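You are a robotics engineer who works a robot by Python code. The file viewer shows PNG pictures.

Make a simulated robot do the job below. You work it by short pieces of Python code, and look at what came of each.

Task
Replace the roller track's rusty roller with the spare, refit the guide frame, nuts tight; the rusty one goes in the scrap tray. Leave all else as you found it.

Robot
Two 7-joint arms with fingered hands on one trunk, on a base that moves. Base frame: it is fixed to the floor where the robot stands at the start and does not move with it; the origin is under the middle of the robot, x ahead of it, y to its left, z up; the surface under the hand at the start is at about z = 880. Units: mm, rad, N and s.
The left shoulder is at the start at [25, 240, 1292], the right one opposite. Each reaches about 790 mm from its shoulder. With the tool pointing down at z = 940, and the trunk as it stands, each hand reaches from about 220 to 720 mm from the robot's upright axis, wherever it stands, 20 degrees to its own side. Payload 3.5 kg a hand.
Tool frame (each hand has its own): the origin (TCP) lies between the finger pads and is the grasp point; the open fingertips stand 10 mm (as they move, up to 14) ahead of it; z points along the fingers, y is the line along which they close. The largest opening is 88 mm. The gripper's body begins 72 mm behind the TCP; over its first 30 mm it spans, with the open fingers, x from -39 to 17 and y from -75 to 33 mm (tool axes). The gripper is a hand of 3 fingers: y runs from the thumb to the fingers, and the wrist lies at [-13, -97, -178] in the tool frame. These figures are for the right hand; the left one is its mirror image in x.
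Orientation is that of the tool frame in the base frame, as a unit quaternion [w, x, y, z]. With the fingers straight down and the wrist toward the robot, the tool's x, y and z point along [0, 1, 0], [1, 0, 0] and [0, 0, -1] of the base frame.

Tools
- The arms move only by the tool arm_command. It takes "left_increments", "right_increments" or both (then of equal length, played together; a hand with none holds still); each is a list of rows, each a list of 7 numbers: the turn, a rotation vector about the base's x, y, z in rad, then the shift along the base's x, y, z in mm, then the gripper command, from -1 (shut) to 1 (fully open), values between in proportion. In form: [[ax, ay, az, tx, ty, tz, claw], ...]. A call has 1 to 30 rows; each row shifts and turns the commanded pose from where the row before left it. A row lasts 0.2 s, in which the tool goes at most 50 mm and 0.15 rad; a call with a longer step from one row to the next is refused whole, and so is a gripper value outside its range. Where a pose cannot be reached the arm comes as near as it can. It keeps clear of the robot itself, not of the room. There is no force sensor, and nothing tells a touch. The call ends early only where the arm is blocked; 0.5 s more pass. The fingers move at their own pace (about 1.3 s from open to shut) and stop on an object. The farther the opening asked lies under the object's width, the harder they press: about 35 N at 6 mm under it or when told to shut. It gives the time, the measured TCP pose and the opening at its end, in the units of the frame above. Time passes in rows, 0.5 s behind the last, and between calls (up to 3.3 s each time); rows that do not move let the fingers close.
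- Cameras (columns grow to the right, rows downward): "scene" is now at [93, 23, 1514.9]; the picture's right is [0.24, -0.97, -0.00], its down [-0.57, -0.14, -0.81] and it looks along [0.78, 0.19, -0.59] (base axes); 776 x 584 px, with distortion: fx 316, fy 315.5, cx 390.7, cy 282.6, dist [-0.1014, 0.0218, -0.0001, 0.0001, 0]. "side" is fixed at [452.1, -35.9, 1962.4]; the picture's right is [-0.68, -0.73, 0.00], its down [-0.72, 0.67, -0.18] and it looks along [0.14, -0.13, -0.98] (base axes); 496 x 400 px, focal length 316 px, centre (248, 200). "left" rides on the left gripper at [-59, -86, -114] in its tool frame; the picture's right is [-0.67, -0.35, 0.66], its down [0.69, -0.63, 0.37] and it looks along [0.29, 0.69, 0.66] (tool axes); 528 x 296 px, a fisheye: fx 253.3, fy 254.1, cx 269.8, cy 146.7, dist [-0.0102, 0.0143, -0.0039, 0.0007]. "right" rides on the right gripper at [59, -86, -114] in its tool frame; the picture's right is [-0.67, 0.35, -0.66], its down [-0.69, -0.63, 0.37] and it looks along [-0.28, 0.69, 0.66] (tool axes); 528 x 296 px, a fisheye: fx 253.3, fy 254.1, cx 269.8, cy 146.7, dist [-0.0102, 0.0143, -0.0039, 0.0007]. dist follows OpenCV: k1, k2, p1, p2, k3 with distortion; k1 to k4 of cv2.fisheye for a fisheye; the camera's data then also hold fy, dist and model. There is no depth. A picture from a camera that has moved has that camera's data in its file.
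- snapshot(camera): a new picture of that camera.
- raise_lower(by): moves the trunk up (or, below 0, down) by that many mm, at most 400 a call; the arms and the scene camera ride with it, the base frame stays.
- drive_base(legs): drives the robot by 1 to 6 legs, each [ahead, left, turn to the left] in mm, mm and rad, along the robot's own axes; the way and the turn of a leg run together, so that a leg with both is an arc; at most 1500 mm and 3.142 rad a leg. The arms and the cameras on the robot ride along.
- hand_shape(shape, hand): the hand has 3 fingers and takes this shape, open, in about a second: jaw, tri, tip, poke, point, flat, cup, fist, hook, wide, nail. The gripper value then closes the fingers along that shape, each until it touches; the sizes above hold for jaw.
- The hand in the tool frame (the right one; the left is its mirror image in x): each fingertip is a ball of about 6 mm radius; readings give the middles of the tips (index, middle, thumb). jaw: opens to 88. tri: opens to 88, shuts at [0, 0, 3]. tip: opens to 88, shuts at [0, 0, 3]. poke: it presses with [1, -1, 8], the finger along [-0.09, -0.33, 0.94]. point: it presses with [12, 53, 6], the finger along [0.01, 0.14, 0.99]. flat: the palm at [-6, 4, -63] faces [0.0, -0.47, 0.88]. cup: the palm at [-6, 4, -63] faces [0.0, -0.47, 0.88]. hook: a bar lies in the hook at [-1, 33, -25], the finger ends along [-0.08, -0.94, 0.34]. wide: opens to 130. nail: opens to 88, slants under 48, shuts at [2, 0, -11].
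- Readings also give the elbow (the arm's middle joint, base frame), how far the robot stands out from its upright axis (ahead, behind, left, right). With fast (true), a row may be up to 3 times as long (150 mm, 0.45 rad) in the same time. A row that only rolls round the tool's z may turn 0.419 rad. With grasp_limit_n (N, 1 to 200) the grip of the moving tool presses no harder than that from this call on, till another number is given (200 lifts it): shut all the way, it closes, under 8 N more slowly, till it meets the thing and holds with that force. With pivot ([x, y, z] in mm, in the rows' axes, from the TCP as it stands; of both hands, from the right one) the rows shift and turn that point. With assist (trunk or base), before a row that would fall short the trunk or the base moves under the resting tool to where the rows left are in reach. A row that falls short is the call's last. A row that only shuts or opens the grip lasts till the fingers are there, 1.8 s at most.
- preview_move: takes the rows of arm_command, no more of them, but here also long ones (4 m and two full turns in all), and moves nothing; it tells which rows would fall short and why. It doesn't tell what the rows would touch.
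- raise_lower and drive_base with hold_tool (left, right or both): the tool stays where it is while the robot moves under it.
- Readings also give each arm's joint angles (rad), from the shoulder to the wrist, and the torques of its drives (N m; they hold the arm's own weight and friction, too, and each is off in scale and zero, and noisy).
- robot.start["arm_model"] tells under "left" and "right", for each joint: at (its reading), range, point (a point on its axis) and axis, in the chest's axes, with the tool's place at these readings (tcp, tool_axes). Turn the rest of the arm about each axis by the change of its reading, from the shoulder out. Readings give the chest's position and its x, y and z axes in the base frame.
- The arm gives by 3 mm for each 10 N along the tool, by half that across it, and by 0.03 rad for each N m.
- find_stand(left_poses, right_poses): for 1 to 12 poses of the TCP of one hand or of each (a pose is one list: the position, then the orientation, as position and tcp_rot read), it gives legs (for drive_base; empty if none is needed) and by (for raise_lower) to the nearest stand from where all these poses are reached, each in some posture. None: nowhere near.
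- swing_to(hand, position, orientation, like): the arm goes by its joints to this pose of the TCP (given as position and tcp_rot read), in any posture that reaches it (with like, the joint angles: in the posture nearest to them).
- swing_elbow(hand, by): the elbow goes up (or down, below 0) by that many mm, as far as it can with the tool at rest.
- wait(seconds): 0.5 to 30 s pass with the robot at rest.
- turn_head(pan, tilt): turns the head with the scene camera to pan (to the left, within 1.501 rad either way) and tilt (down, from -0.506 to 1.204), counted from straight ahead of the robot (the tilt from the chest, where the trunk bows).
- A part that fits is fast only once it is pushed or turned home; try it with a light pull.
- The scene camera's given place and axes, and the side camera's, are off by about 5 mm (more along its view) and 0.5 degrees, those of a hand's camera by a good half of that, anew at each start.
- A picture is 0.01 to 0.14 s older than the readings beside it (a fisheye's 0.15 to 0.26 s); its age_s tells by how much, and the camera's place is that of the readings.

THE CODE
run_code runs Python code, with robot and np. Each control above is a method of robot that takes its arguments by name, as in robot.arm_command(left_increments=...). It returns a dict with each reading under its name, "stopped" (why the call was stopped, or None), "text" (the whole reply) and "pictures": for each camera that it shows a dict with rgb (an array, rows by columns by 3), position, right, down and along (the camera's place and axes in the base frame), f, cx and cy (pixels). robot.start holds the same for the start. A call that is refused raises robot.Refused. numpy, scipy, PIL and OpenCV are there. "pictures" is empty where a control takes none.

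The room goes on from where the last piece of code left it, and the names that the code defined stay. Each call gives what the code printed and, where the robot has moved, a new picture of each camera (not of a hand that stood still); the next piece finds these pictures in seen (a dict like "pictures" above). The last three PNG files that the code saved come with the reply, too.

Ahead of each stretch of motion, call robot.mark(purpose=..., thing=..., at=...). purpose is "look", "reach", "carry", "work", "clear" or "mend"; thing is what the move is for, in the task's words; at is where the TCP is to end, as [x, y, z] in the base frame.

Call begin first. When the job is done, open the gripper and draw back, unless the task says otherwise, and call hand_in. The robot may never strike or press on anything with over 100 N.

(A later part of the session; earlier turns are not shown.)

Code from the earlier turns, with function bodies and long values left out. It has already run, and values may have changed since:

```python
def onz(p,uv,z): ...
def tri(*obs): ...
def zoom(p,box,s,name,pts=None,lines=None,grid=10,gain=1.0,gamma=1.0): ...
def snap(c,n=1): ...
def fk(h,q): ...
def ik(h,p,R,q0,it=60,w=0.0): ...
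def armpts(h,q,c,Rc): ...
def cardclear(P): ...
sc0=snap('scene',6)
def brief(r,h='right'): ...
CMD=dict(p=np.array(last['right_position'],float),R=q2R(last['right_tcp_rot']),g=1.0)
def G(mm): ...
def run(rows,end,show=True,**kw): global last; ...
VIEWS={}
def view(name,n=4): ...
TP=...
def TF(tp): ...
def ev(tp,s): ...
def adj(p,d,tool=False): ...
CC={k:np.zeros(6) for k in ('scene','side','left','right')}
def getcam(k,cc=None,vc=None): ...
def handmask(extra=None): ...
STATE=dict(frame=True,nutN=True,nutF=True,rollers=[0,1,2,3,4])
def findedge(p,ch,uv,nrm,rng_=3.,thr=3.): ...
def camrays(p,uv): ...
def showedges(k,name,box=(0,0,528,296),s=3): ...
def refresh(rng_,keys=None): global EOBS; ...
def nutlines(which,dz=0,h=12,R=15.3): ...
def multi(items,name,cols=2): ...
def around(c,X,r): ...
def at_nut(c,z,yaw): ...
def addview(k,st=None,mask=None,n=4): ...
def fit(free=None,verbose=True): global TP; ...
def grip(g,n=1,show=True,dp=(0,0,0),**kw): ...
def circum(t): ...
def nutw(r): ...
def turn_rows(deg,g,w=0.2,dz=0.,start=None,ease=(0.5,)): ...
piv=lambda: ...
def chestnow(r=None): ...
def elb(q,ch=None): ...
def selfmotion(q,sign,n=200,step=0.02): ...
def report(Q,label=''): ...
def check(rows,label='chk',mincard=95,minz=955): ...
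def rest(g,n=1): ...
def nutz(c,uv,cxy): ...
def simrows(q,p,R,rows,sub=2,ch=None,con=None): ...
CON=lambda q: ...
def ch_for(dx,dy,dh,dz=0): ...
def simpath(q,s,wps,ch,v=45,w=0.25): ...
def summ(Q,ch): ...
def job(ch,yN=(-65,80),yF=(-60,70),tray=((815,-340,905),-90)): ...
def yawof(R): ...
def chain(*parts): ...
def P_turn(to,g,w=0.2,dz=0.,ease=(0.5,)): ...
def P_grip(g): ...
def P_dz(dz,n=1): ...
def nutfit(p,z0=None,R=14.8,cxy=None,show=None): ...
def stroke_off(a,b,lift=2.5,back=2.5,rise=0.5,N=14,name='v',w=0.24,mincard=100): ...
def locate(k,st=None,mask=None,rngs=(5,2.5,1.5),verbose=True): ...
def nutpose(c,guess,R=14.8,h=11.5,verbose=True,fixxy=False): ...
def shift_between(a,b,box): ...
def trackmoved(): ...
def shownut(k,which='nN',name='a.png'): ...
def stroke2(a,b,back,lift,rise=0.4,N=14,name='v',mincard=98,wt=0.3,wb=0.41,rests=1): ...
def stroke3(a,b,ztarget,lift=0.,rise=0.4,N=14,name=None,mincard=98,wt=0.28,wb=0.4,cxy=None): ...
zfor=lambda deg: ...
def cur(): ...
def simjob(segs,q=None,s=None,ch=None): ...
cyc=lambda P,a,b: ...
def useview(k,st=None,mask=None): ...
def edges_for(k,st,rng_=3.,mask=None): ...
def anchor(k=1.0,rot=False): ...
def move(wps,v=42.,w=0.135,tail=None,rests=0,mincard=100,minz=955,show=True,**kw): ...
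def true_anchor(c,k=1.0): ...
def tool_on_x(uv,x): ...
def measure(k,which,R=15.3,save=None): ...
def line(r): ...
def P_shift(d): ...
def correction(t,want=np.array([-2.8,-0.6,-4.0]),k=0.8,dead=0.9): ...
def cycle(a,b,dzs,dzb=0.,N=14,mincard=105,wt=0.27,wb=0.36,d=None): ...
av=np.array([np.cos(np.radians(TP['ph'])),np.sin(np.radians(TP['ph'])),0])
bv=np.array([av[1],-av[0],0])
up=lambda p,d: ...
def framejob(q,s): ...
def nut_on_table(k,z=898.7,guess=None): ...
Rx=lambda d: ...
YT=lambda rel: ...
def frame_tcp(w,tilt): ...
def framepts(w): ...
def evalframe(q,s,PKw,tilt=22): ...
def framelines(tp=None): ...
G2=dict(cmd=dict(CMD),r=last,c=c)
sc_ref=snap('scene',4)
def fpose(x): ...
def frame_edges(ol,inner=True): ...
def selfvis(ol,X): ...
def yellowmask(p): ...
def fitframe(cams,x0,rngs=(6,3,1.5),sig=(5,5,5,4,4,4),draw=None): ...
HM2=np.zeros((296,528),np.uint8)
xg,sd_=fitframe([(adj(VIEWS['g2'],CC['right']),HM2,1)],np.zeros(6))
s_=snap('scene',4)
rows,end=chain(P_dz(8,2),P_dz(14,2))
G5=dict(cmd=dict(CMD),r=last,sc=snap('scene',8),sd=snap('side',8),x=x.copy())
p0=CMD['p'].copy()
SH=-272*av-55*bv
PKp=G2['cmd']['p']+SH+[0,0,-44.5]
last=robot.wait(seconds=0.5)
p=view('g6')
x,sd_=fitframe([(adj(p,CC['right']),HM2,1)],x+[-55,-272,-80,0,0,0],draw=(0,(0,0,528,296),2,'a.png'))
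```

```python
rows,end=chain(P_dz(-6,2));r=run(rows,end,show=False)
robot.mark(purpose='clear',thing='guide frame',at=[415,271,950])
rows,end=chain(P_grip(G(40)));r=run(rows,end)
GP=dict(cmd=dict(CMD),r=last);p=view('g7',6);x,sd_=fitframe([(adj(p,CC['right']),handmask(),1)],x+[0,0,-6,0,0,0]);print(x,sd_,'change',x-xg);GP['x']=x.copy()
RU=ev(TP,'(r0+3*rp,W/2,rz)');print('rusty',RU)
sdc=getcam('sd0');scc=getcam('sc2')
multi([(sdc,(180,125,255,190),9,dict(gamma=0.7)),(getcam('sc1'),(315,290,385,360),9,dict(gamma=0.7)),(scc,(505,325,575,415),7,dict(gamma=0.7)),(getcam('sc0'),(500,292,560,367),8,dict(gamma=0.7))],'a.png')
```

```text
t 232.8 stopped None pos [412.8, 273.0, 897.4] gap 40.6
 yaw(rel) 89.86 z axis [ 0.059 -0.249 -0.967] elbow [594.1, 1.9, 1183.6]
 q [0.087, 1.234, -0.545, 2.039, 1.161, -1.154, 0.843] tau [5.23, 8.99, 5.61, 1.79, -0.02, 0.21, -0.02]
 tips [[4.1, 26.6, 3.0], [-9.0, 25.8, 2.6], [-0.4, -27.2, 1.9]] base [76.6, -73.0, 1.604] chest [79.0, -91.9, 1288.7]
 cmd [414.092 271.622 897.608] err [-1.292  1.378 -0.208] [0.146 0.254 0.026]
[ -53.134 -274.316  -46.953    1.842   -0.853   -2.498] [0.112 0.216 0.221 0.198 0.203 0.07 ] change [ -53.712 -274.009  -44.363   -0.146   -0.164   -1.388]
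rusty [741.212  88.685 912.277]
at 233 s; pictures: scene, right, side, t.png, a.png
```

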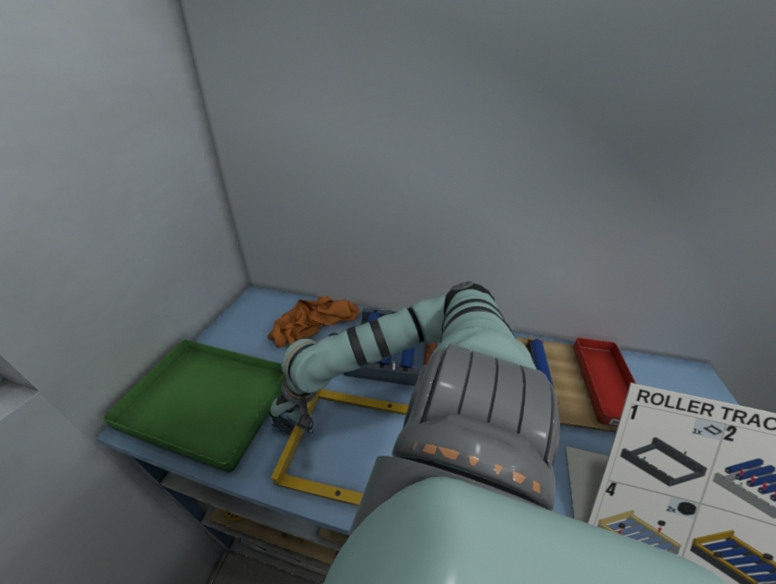

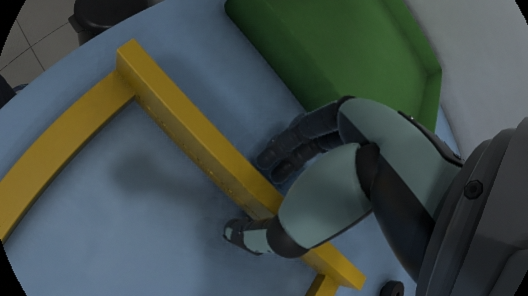

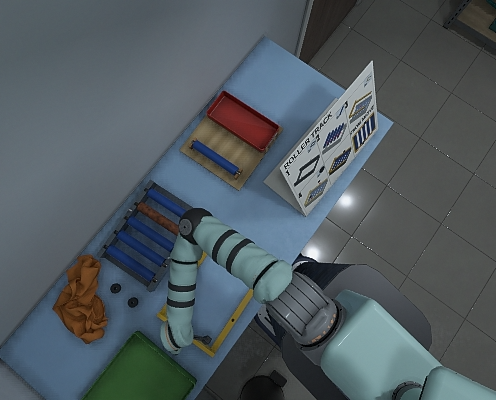

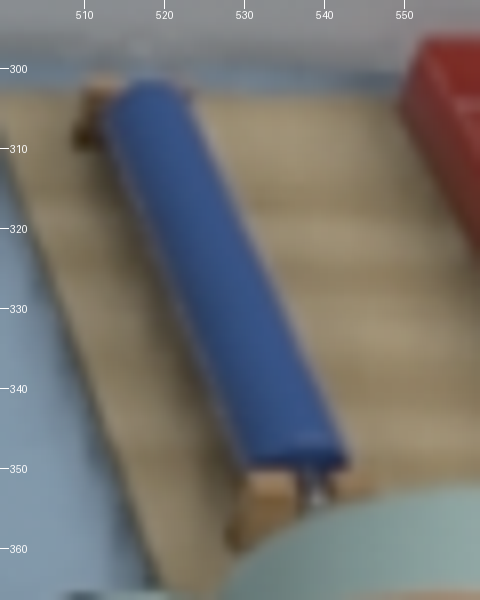

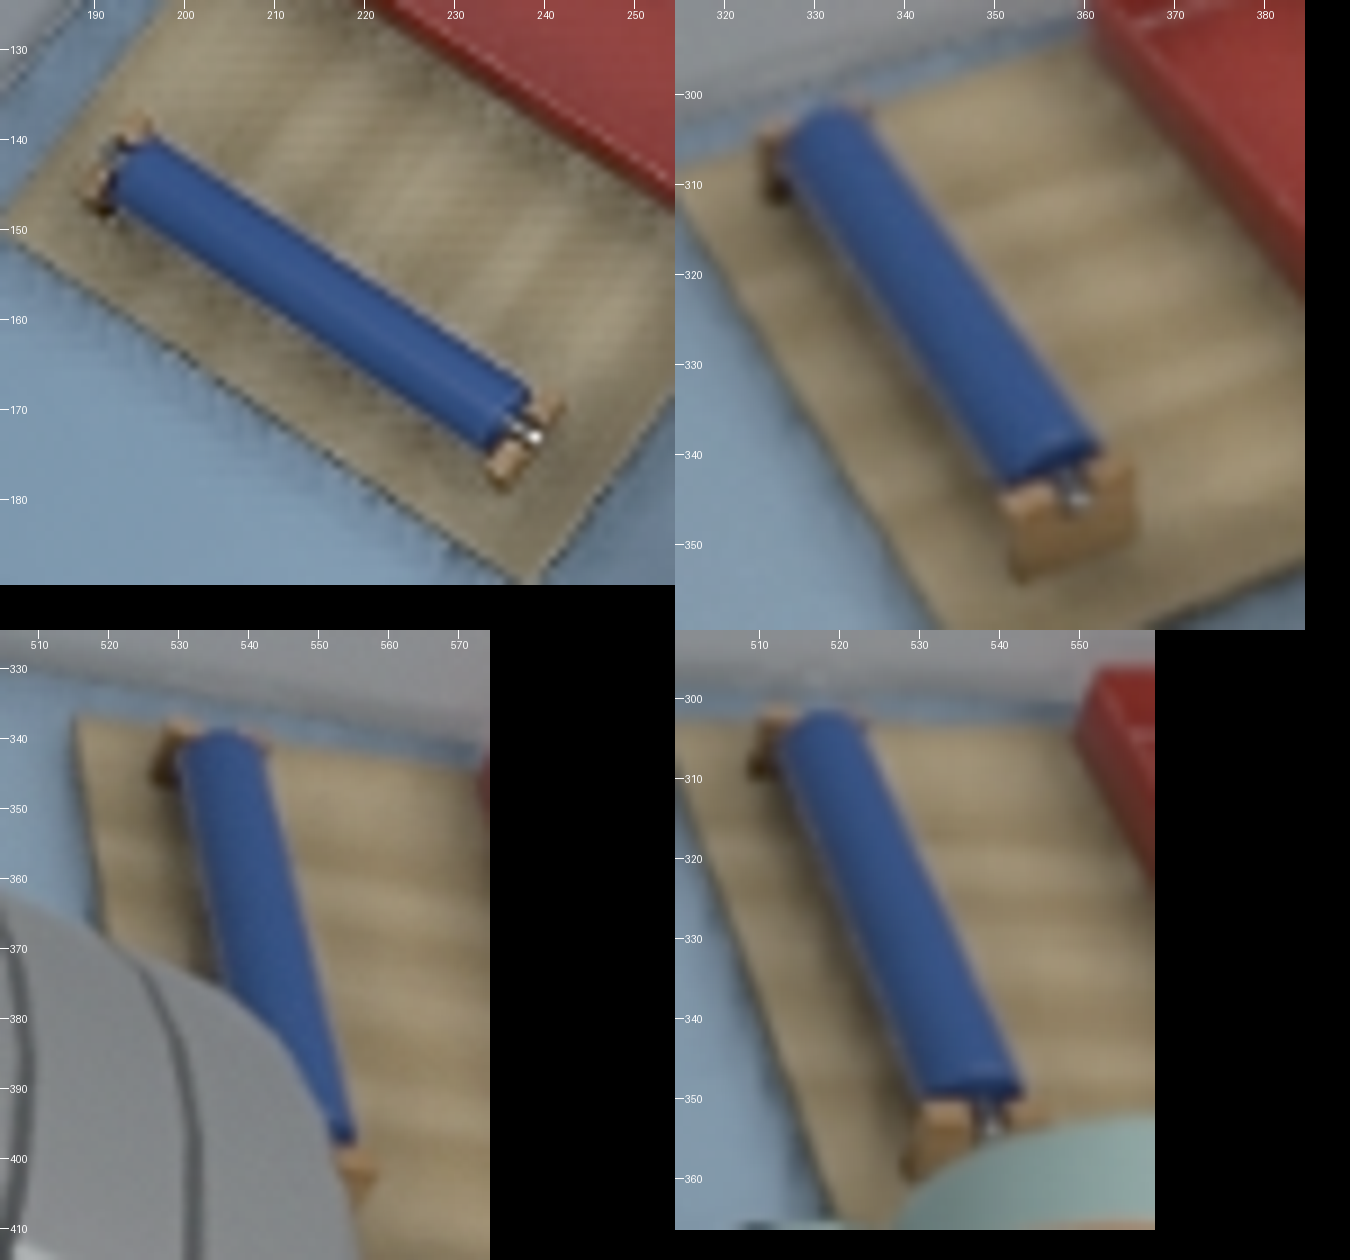

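```python
s1=getcam('sc1');s0=getcam('sc0');cv3=getcam('v3');cv2_=getcam('v2')
ax_n,e=tri((sdc,np.array([239,172.9])),(s1,np.array([359.4,344.9])),(s0,np.array([539.2,353.7])));print('axle near end',ax_n,e)
print('far end at that height',onz(sdc,(191.9,141.8),ax_n[2]))
for nme,a,b in (('tray far-left',(206,113),(361,291)),('tray far-right',(223,90),None),('tray near-left',(260.5,151),None),('tray near-right',(279,126),None)):
    print(nme,onz(sdc,a,915), tri((sdc,np.array(a,float)),(s1,np.array(b,float))) if b else '')
multi([(s1,(350,270,420,330),9,dict(gamma=0.7)),(scc,(565,330,645,430),6,dict(gamma=0.7))],'a.png')
Rr=YT(-90)
q0=[0.48,0.34,1.42,1.4,-0.28,-2.18,2.18];c_,Rc_=chestnow()
pA=np.array([741,89,985.])
qa,e=ik('right',Rc_.T@(pA-c_),Rc_.T@Rr,q0);SM=selfmotion(qa,+1)
for i in range(0,min(len(SM),121),20):
    print(i,elb(SM[i])[3].round(),SM[i].round(2))
    simjob([('rusty',[((741,89,913),None,0),((741,89,975),None,0)]),('tray',[((808,-335,975),None,0),((808,-335,905),None,0),((808,-335,965),None,0)]),
      ('spare',[((775,-187,965),None,0),((775,-187,910),None,0),((775,-187,975),None,0),((741,89,975),None,0),((741,89,913),None,0),((741,89,975),None,0)])],SM[i],dict(p=pA,R=Rr,g=0))
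```

```text
axle near end [ 676.971 -209.598  920.039] [array([-0.5,  0.4]), array([ 0.5, -0. ]), array([ 0.3, -0. ])]
far end at that height [ 871.186 -168.568  920.039]
tray far-left [ 919.635 -277.541  915.   ] (array([ 925.004, -279.269,  902.892]), [array([-0.2,  0.2]), array([ 0.3, -0.1])])
tray far-right [ 943.722 -381.985  915.   ] 
tray near-left [ 684.01  -321.106  915.   ] 
tray near-right [ 705.974 -433.052  915.   ] 
0 [ 439.  128. 1067.] [ 0.57  0.39  1.42  1.54 -0.3  -2.35  2.1 ]
   rusty card 353 z 1047 j6 0.53 end elbow [ 438.  124. 1064.] [ 0.56  0.38  1.42  1.53 -0.29 -2.33  2.11]
   tray card 94 z 1034 j6 0.54 end elbow [ 506. -158. 1076.] [-0.35  0.59  1.9   1.23  0.22 -1.87  1.54]
   spare card 122 z 1021 j6 0.53 end elbow [ 438.  123. 1063.] [ 0.55  0.38  1.42  1.53 -0.28 -2.34  2.12]
20 [ 430.  154. 1084.] [ 0.68  0.38  1.54  1.54 -0.55 -2.15  1.93]
   rusty card 364 z 1062 j6 0.73 end elbow [ 428.  151. 1080.] [ 0.67  0.37  1.55  1.53 -0.55 -2.13  1.94]
   tray card 118 z 1045 j3 0.48 end elbow [ 521. -122. 1075.] [-0.22  0.65  2.08  1.22 -0.03 -1.77  1.35]
   spare card 144 z 1026 j3 0.52 end elbow [ 428.  152. 1081.] [ 0.67  0.37  1.55  1.53 -0.55 -2.13  1.94]
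40 [ 423.  181. 1107.] [ 0.81  0.38  1.68  1.54 -0.8  -1.94  1.79]
   rusty card 371 z 1083 j2 0.75 end elbow [ 422.  178. 1104.] [ 0.8   0.38  1.68  1.53 -0.8  -1.93  1.8 ]
   tray card 137 z 1063 j3 0.31 end elbow [ 538.  -88. 1083.] [-0.09  0.73  2.25  1.22 -0.27 -1.64  1.17]
   spare card 161 z 1041 j3 0.36 end elbow [ 422.  180. 1106.] [ 0.81  0.38  1.69  1.53 -0.81 -1.91  1.79]
60 [ 420.  206. 1139.] [ 0.95  0.41  1.82  1.54 -1.05 -1.73  1.67]
   rusty card 376 z 1110 j3 0.67 end elbow [ 419.  204. 1134.] [ 0.94  0.41  1.83  1.53 -1.04 -1.71  1.69]
   tray card 153 z 1085 j3 0.14 end elbow [ 557.  -58. 1102.] [ 0.02  0.84  2.42  1.21 -0.53 -1.48  1.  ]
   spare card 175 z 1066 j3 0.21 end elbow [ 419.  207. 1138.] [ 0.95  0.41  1.85  1.53 -1.07 -1.69  1.68]
80 [ 422.  227. 1176.] [ 1.09  0.46  1.97  1.54 -1.3  -1.51  1.6 ]
   rusty card 378 z 1142 j3 0.51 end elbow [ 422.  225. 1172.] [ 1.08  0.46  1.99  1.52 -1.29 -1.5   1.61]
   tray card 160 z 1097 j3 0.02 end elbow [ 568.  -44. 1116.] [ 0.09  0.91  2.53  1.21 -0.68 -1.38  0.91]
   spare card 182 z 1085 j3 0.11 end elbow [ 421.  220. 1161.] [ 1.04  0.44  1.94  1.52 -1.22 -1.56  1.63]
100 [ 430.  240. 1218.] [ 1.23  0.54  2.12  1.53 -1.55 -1.3   1.57]
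   rusty card 380 z 1178 j3 0.34 end elbow [ 430.  238. 1213.] [ 1.22  0.54  2.14  1.52 -1.55 -1.29  1.58]
   tray card 160 z 1097 j3 0.02 end elbow [ 568.  -44. 1116.] [ 0.09  0.91  2.53  1.21 -0.68 -1.38  0.91]
   spare card 182 z 1085 j3 0.11 end elbow [ 421.  220. 1161.] [ 1.04  0.44  1.94  1.52 -1.22 -1.56  1.63]
120 [ 443.  244. 1261.] [ 1.36  0.64  2.27  1.53 -1.83 -1.11  1.6 ]
   rusty card 382 z 1213 j3 0.18 end elbow [ 444.  242. 1255.] [ 1.34  0.63  2.29  1.51 -1.83 -1.1   1.61]
   tray card 160 z 1097 j3 0.02 end elbow [ 568.  -44. 1116.] [ 0.09  0.91  2.53  1.21 -0.68 -1.38  0.91]
   spare card 182 z 1085 j3 0.11 end elbow [ 421.  220. 1161.] [ 1.04  0.44  1.94  1.52 -1.22 -1.56  1.63]
at 233 s; pictures: t.png, a.png
```

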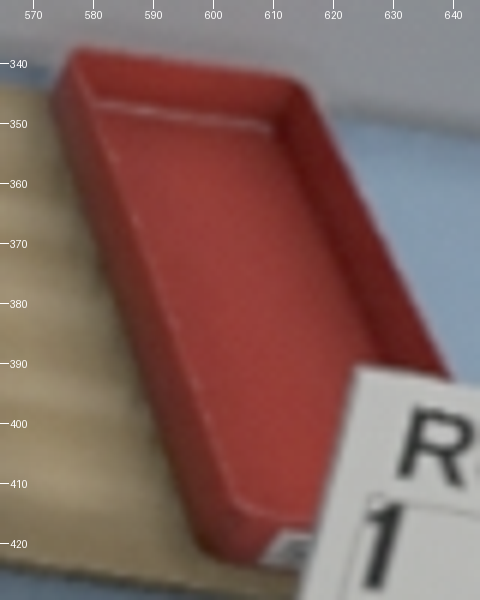

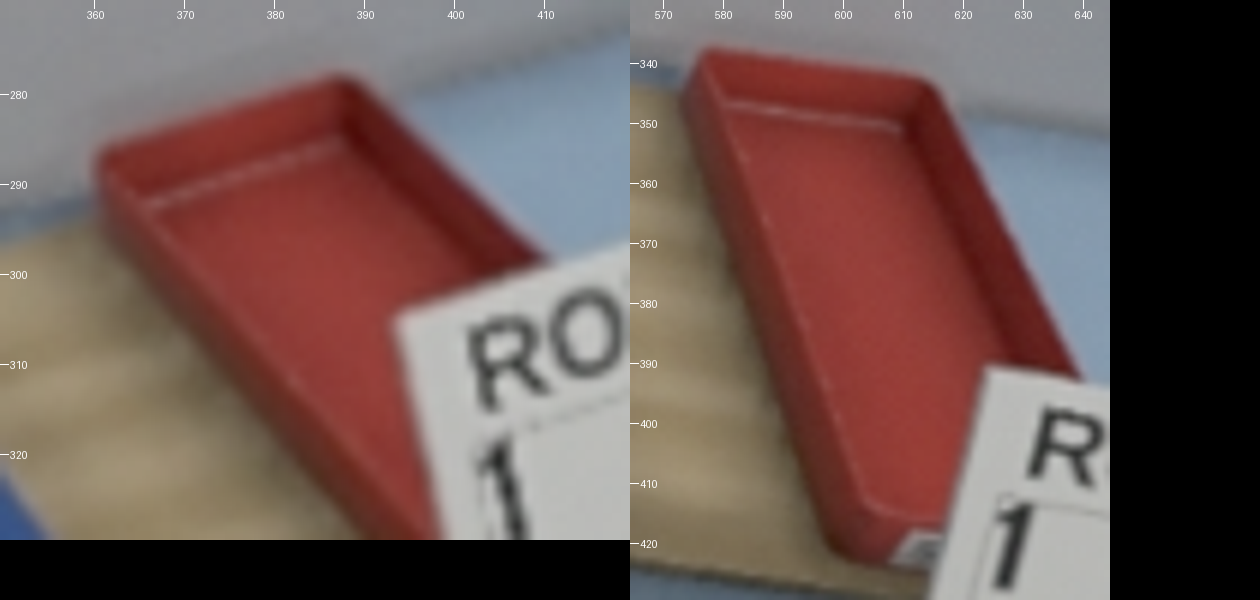

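```python
s_=snap('scene',8);zoom(s_,(595,405,635,435),20,'a.png',gamma=0.7,grid=0);zoom(sc0,(590,350,620,372),20,'b.png',gamma=0.7,grid=0)
qT=SM[50]
q1,s1_=simjob([('rise',[(CMD['p']+[0,0,45],None,0),(CMD['p']+[35,5,100],None,0)])])
for zt in (985,):
    for t in np.linspace(0,1,11):
        q=q1+(qT-q1)*t;P,x_=armpts('right',q,*chestnow());print(round(t,1),x_.round(),'elbow',P[3].round(),'wrist',P[5].round(),'card',int(cardclear(P)),'toolz',(chestnow()[1]@fk('right',q)[1])[:,2].round(2))
```

```text
rise card 272 z 1193 j4 0.37 end elbow [ 619.   -3. 1276.] [ 0.06  1.56 -0.37  2.14  1.5  -1.11  0.78]
0.0 [451. 276. 997.] elbow [ 619.   -3. 1276.] wrist [ 476.  233. 1194.] card 289 toolz [ 0.06 -0.25 -0.97]
0.1 [ 476.  379. 1086.] elbow [ 614.   11. 1250.] wrist [ 477.  264. 1253.] card 291 toolz [ 0.14  0.12 -0.98]
0.2 [ 520.  440. 1200.] elbow [ 606.   28. 1226.] wrist [ 490.  275. 1315.] card 297 toolz [ 0.23  0.43 -0.87]
0.3 [ 587.  451. 1312.] elbow [ 596.   47. 1204.] wrist [ 516.  269. 1368.] card 306 toolz [ 0.34  0.63 -0.7 ]
0.4 [ 671.  413. 1392.] elbow [ 582.   67. 1184.] wrist [ 553.  249. 1405.] card 317 toolz [ 0.47  0.7  -0.54]
0.5 [ 758.  344. 1419.] elbow [ 564.   89. 1167.] wrist [ 597.  222. 1420.] card 330 toolz [ 0.6   0.66 -0.46]
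0.6 [ 831.  263. 1386.] elbow [ 543.  111. 1152.] wrist [ 642.  194. 1409.] card 343 toolz [ 0.68  0.54 -0.49]
0.7 [ 872.  190. 1303.] elbow [ 518.  133. 1140.] wrist [ 682.  172. 1373.] card 355 toolz [ 0.67  0.4  -0.62]
0.8 [ 869.  136. 1192.] elbow [ 490.  155. 1130.] wrist [ 710.  162. 1315.] card 365 toolz [ 0.54  0.27 -0.79]
0.9 [ 822.  104. 1079.] elbow [ 457.  176. 1124.] wrist [ 719.  164. 1243.] card 373 toolz [ 0.31  0.14 -0.94]
1.0 [741.  89. 985.] elbow [ 421.  194. 1122.] wrist [ 705.  180. 1163.] card 376 toolz [ 0. -0. -1.]
at 233 s; pictures: a.png, b.png
```

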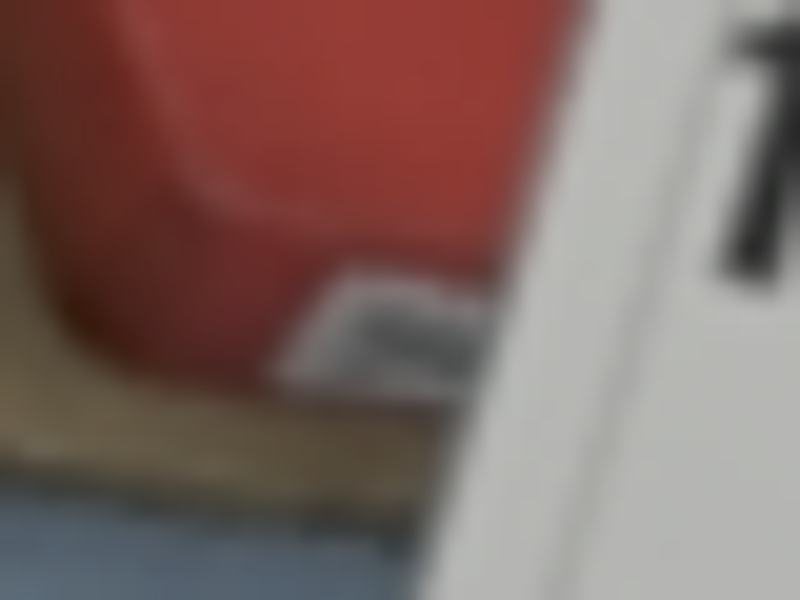

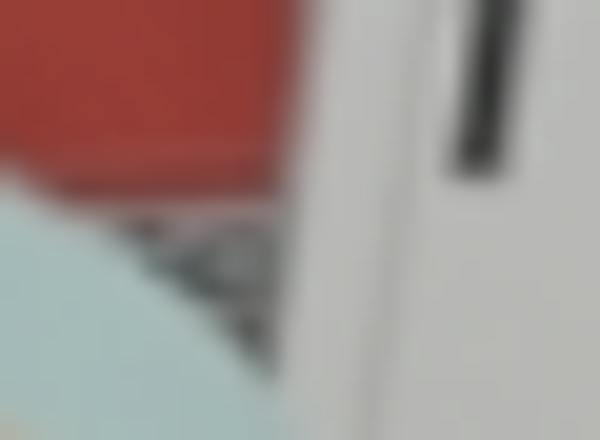

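```python
ch=chestnow();pstart=CMD['p'].copy()
for A,yw in (((520,280,985),80),((600,260,990),70),((660,230,995),60),((660,230,995),30),((700,180,995),0),((720,130,990),-45)):
    q,s=cur();Q,s=simpath(q,s,[(pstart+[0,0,45],None,0),(A,YT(yw),0)],ch,w=0.15)
    SMa=selfmotion(Q[-1],-1,n=260);zs=np.array([elb(q)[3][2] for q in SMa]);i0=zs.argmin()
    print(A,yw,summ(Q,ch),'elbow z',zs[0].round(),'lowest',zs[i0].round())
    for dzz in (0,8):
        i=np.argmax(zs<=zs[i0]+dzz+0.01)
        Q2,s2=simpath(SMa[i],s,[(pA,Rr,0)],ch,w=0.1);print('      ',dzz,elb(SMa[i])[3].round(),summ(Q2,ch),elb(Q2[-1])[3].round(),Q2[-1].round(2))
```

```text
(520, 280, 985) 80 card 264 z 1193 j4 0.38 elbow z 1305.0 lowest 998.0
       0 [377.  16. 998.] card 309 z 991 j4 0.27 [ 435.  142. 1076.] [ 0.63  0.39  1.49  1.54 -0.44 -2.23  2.  ]
       8 [ 423.  -25. 1005.] card 255 z 991 j4 0.28 [ 441.  127. 1067.] [ 0.57  0.4   1.42  1.54 -0.3  -2.34  2.1 ]
(600, 260, 990) 70 card 267 z 1193 j1 0.19 elbow z 1346.0 lowest 1008.0
       0 [ 410.   23. 1008.] card 308 z 998 j4 0.39 [ 433.  148. 1080.] [ 0.66  0.39  1.52  1.54 -0.51 -2.18  1.96]
       8 [ 448.  -25. 1016.] card 254 z 997 j4 0.39 [ 440.  128. 1068.] [ 0.58  0.39  1.43  1.54 -0.32 -2.33  2.08]
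(660, 230, 995) 60 card 258 z 1193 j1 0.04 elbow z 1339.0 lowest 1016.0
       0 [ 436.   18. 1016.] card 299 z 1004 j4 0.47 [ 433.  149. 1081.] [ 0.66  0.39  1.52  1.54 -0.51 -2.18  1.95]
       8 [ 465.  -32. 1024.] card 247 z 1003 j4 0.47 [ 440.  129. 1069.] [ 0.58  0.39  1.43  1.54 -0.32 -2.32  2.08]
(660, 230, 995) 30 card 245 z 1193 j1 0.26 elbow z 1315.0 lowest 1007.0
       0 [ 408.   19. 1007.] card 308 z 1004 j4 0.47 [ 436.  141. 1075.] [ 0.63  0.39  1.48  1.54 -0.43 -2.24  2.  ]
       8 [ 446.  -31. 1015.] card 254 z 1006 j6 0.46 [ 444.  118. 1063.] [ 0.53  0.4   1.39  1.54 -0.21 -2.41  2.16]
(700, 180, 995) 0 card 240 z 1193 j1 0.20 elbow z 1316.0 lowest 1007.0
       0 [ 413.   17. 1007.] card 308 z 1007 j4 0.52 [ 438.  133. 1071.] [ 0.59  0.39  1.45  1.54 -0.36 -2.29  2.05]
       8 [ 447.  -33. 1015.] card 257 z 1011 j6 0.39 [ 448.  109. 1060.] [ 0.5   0.41  1.35  1.54 -0.12 -2.48  2.23]
(720, 130, 990) -45 card 261 z 1193 j7 0.12 elbow z 1343.0 lowest 1017.0
       0 [ 430.   31. 1017.] card 317 z 1019 j6 0.35 [ 449.  105. 1058.] [ 0.48  0.41  1.33  1.54 -0.07 -2.51  2.26]
       8 [ 464.  -16. 1025.] card 274 z 1024 j6 0.08 [ 463.   76. 1050.] [ 0.37  0.45  1.22  1.53  0.31 -2.78  2.57]
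at 233 s; pictures: none, as the robot has not moved
```

```python
TRAY=np.array([812,-350.,0])
for A,yw in ((pstart+[0,0,45],None),((500,275,965),88),((560,270,975),85)):
    q,s=cur();Q,s=simpath(q,s,[(pstart+[0,0,40],None,0),(A,YT(yw) if yw else None,0)],ch,w=0.15)
    SMa=selfmotion(Q[-1],-1,n=260);zs=np.array([elb(q)[3][2] for q in SMa]);i0=zs.argmin();i=np.argmax(zs<=zs[i0]+2)
    print(np.round(A),yw,summ(Q,ch),'elbow z',zs[0].round(),'lowest',zs[i0].round(),elb(SMa[i])[3].round())
    for tl in (-20,):
        Rt_=Rr@Rx(tl)
        simjob([('torusty',[((650,240,990),YT(40),0),(pA,Rr,0),((741,89,913),None,0),((741,89,975),None,0)]),('tray',[(TRAY+[0,0,975],Rt_,0),(TRAY+[0,0,905],None,0),(TRAY+[0,0,965],None,0)]),
          ('spare',[((775,-189,965),Rr,0),((775,-189,920),None,0),((775,-189,975),None,0),((741,89,975),None,0),((741,89,913),None,0),((741,89,975),None,0)])],SMa[i],s)
print((Rr@Rx(-20))@np.array([-13,-97,-178.]))
```

```text
[414. 272. 943.] None card 275 z 1206 j4 0.38 elbow z 1211.0 lowest 991.0 [368.  -9. 992.]
   torusty card 265 z 993 j4 0.37 end elbow [ 438.  126. 1065.] [ 0.56  0.39  1.43  1.52 -0.32 -2.3   2.09]
   tray card 94 z 1026 j6 0.57 end elbow [ 482. -171. 1063.] [-0.4   0.49  1.66  1.26 -0.04 -1.7   1.72]
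   spare card 120 z 1024 j6 0.53 end elbow [ 440.  121. 1063.] [ 0.55  0.39  1.42  1.52 -0.27 -2.34  2.12]
[500 275 965] 88 card 258 z 1206 j4 0.39 elbow z 1283.0 lowest 994.0 [387. -16. 995.]
   torusty card 277 z 996 j4 0.43 end elbow [ 435.  136. 1071.] [ 0.61  0.38  1.48  1.52 -0.41 -2.23  2.02]
   tray card 106 z 1027 j6 0.65 end elbow [ 484. -156. 1058.] [-0.35  0.49  1.73  1.26 -0.12 -1.66  1.65]
   spare card 132 z 1024 j6 0.61 end elbow [ 436.  132. 1069.] [ 0.59  0.38  1.46  1.52 -0.38 -2.26  2.05]
[560 270 975] 85 card 264 z 1206 j4 0.39 elbow z 1340.0 lowest 1004.0 [ 417.   -1. 1006.]
   torusty card 286 z 1003 j4 0.47 end elbow [ 433.  140. 1073.] [ 0.62  0.38  1.5   1.52 -0.45 -2.2   2.  ]
   tray card 110 z 1028 j6 0.67 end elbow [ 486. -151. 1057.] [-0.33  0.5   1.75  1.26 -0.16 -1.64  1.62]
   spare card 136 z 1025 j6 0.63 end elbow [ 434.  136. 1071.] [ 0.61  0.38  1.48  1.52 -0.42 -2.23  2.02]
[-49.598 144.299 134.089]
at 233 s; pictures: none, as the robot has not moved
```

```python
anchor(0.7)
robot.mark(purpose='reach',thing='rusty roller',at=[741,89,960])
p0=CMD['p'].copy()
r=move([(p0+[0,0,28],None,None),((440,275,950),None,None),((530,272,968),YT(86),G(46))],show=False)
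SMa=selfmotion(last['right_joint angles'],-1,n=260);Es=np.array([elb(q)[3] for q in SMa]);i0=Es[:,2].argmin();print(last['right_elbow'],Es[i0],min(cardclear(elb(q)) for q in SMa[:i0+1:5]))
by=Es[i0,2]+1-Es[0,2];print(by)
r=robot.swing_elbow(hand='right',by=float(by));last=r;brief(r)
```

```text
chk card 264 elbow zmin 1193 elbow0 [ 602.    5. 1193.] elbow1 [ 621.  -55. 1302.] limit margin j4 0.42
[622.7, -62.4, 1296.5] [ 379.318    8.893 1000.35 ] 155.97674391950267
-298.1933748765032
t 236.2 stopped None pos [530.2, 270.7, 967.4] gap 45.0
 yaw(rel) 85.91 z axis [-0.003  0.008 -1.   ] elbow [410.7, -22.8, 1003.0]
 q [0.023, 0.25, 0.775, 2.03, 1.389, -2.087, 0.082] tau [4.19, 6.65, 1.84, 3.94, 0.24, 0.29, 0.0]
 tips [[4.8, 29.4, 3.4], [-8.9, 28.8, 2.5], [0.5, -29.7, 1.9]] base [76.6, -73.0, 1.604] chest [77.0, -92.0, 1288.9]
at 236 s; pictures: scene, right, side
```

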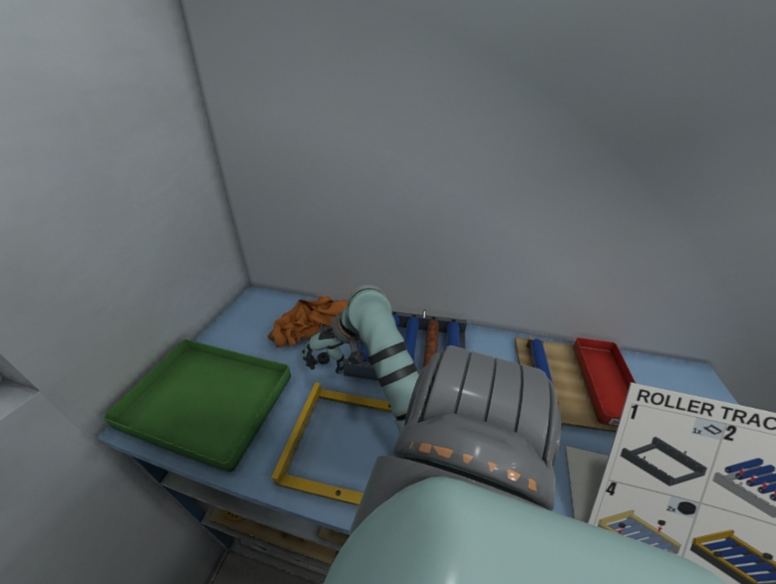

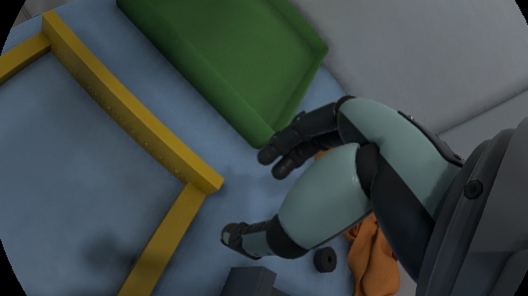

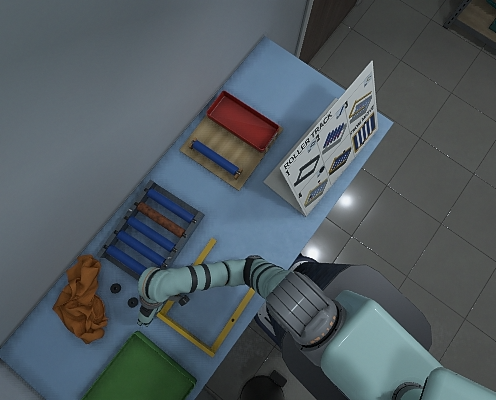

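```python
STATE['frame']=False
RU=ev(TP,'(r0+3*rp,W/2,rz)');RT=np.array([-2.0,0,2.7])
pR=RU-Rr@RT+[0,0,-1]
r=move([((670,250,985),YT(35),G(39)),((735,130,985),YT(-65),None),(pR+[0,0,40],Rr,None)],show=False)
last=robot.wait(seconds=0.5);brief(last);print(np.array(last['right_position'])-CMD['p'])
p=view('r0',6);c=locate('r0',mask=handmask());print(c['tcp_t']-CMD['p'])
def baselines():
    F=TF(TP);H=TP['H'];Ls=[[F(0,v,H),F(300,v,H)] for v in (0,20,200,220)]+[[F(u,0,H),F(u,20,H)] for u in (0,300)]+[[F(u,200,H),F(u,220,H)] for u in (0,300)]
    for i in range(5): Ls.append([F(TP['r0']+i*TP['rp'],0,TP['rz']),F(TP['r0']+i*TP['rp'],220,TP['rz'])])
    return Ls
zoom(c,(0,0,528,296),3,'a.png',gamma=0.55,grid=20,lines=baselines())
```

```text
chk card 267 elbow zmin 1003 elbow0 [ 413.  -20. 1003.] elbow1 [ 431.  129. 1066.] limit margin j4 0.50
t 242.0 stopped None pos [744.5, 87.4, 955.9] gap 36.3
 yaw(rel) -90.16 z axis [-0.002 -0.    -1.   ] elbow [434.4, 131.3, 1068.4]
 q [0.595, 0.37, 1.503, 1.473, -0.436, -2.166, 2.032] tau [7.04, 8.95, -2.27, 3.65, -0.28, -0.09, 0.0]
 tips [[4.7, 26.8, 4.0], [-9.1, 25.8, 2.4], [0.9, -25.8, 3.7]] base [76.6, -73.0, 1.604] chest [77.8, -93.6, 1290.4]
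[ 1.348 -1.771  1.923]
r0 edges 7 cost 25.2 tcp by track minus reading [ 0.146 -0.307 -0.795] rot [-0.191 -0.167 -0.109]
[ 1.494 -2.078  1.127]
at 242 s; pictures: scene, right, side, a.png
```

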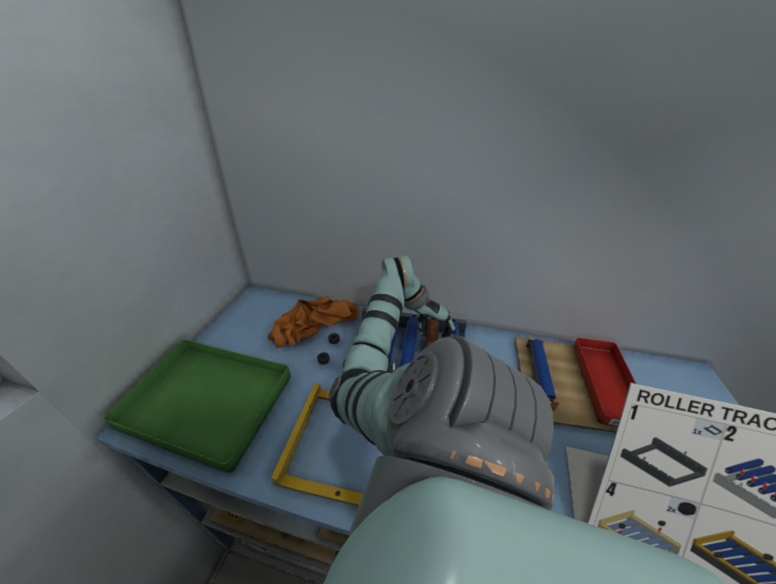

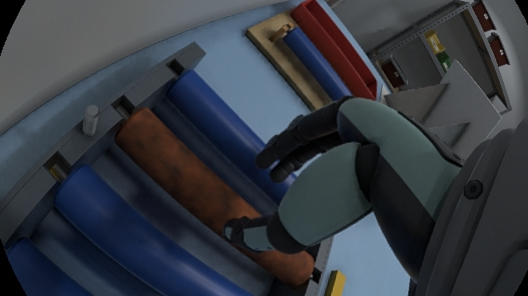

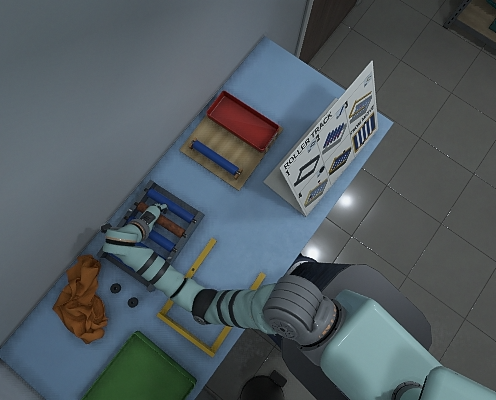

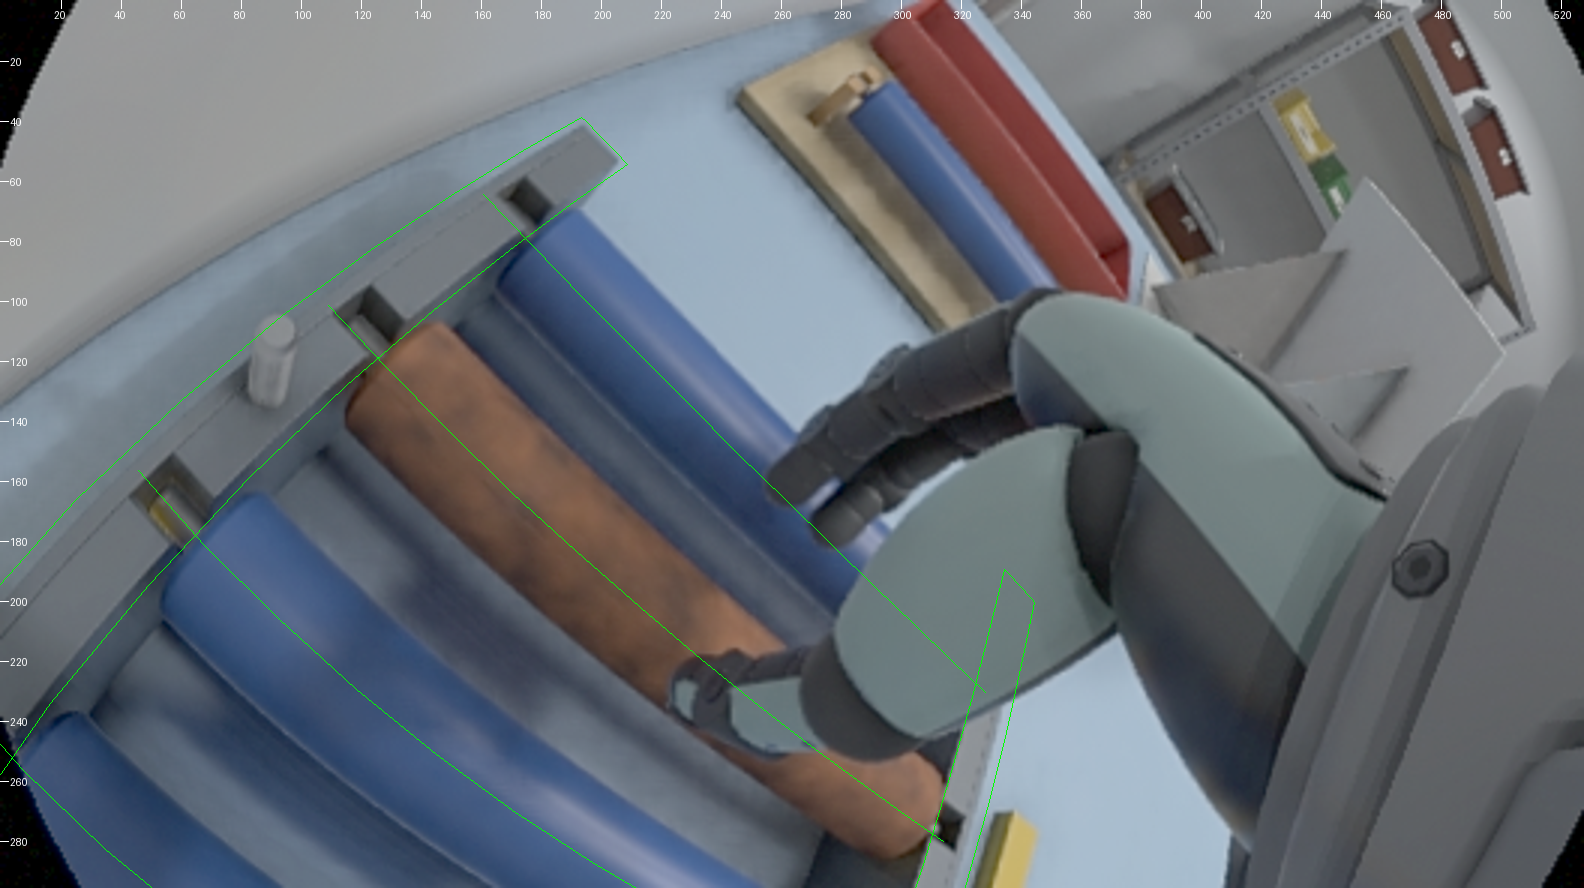

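```python
c0=adj(VIEWS['r0'],CC['right']);cg5=adj(VIEWS['g5'],CC['right'])
multi([(c0,(100,85,160,145),12,dict(gamma=0.5)),(c0,(35,140,95,200),12,dict(gamma=0.5)),(c0,(280,240,340,296),12,dict(gamma=0.5)),(cg5,(25,175,85,235),12,dict(gamma=0.5))],'a.png')
multi([(c0,(150,30,220,100),10,dict(gamma=0.5)),(cg5,(75,115,145,185),10,dict(gamma=0.5))],'b.png')
```

```text
at 242 s; pictures: a.png, t.png, b.png
```

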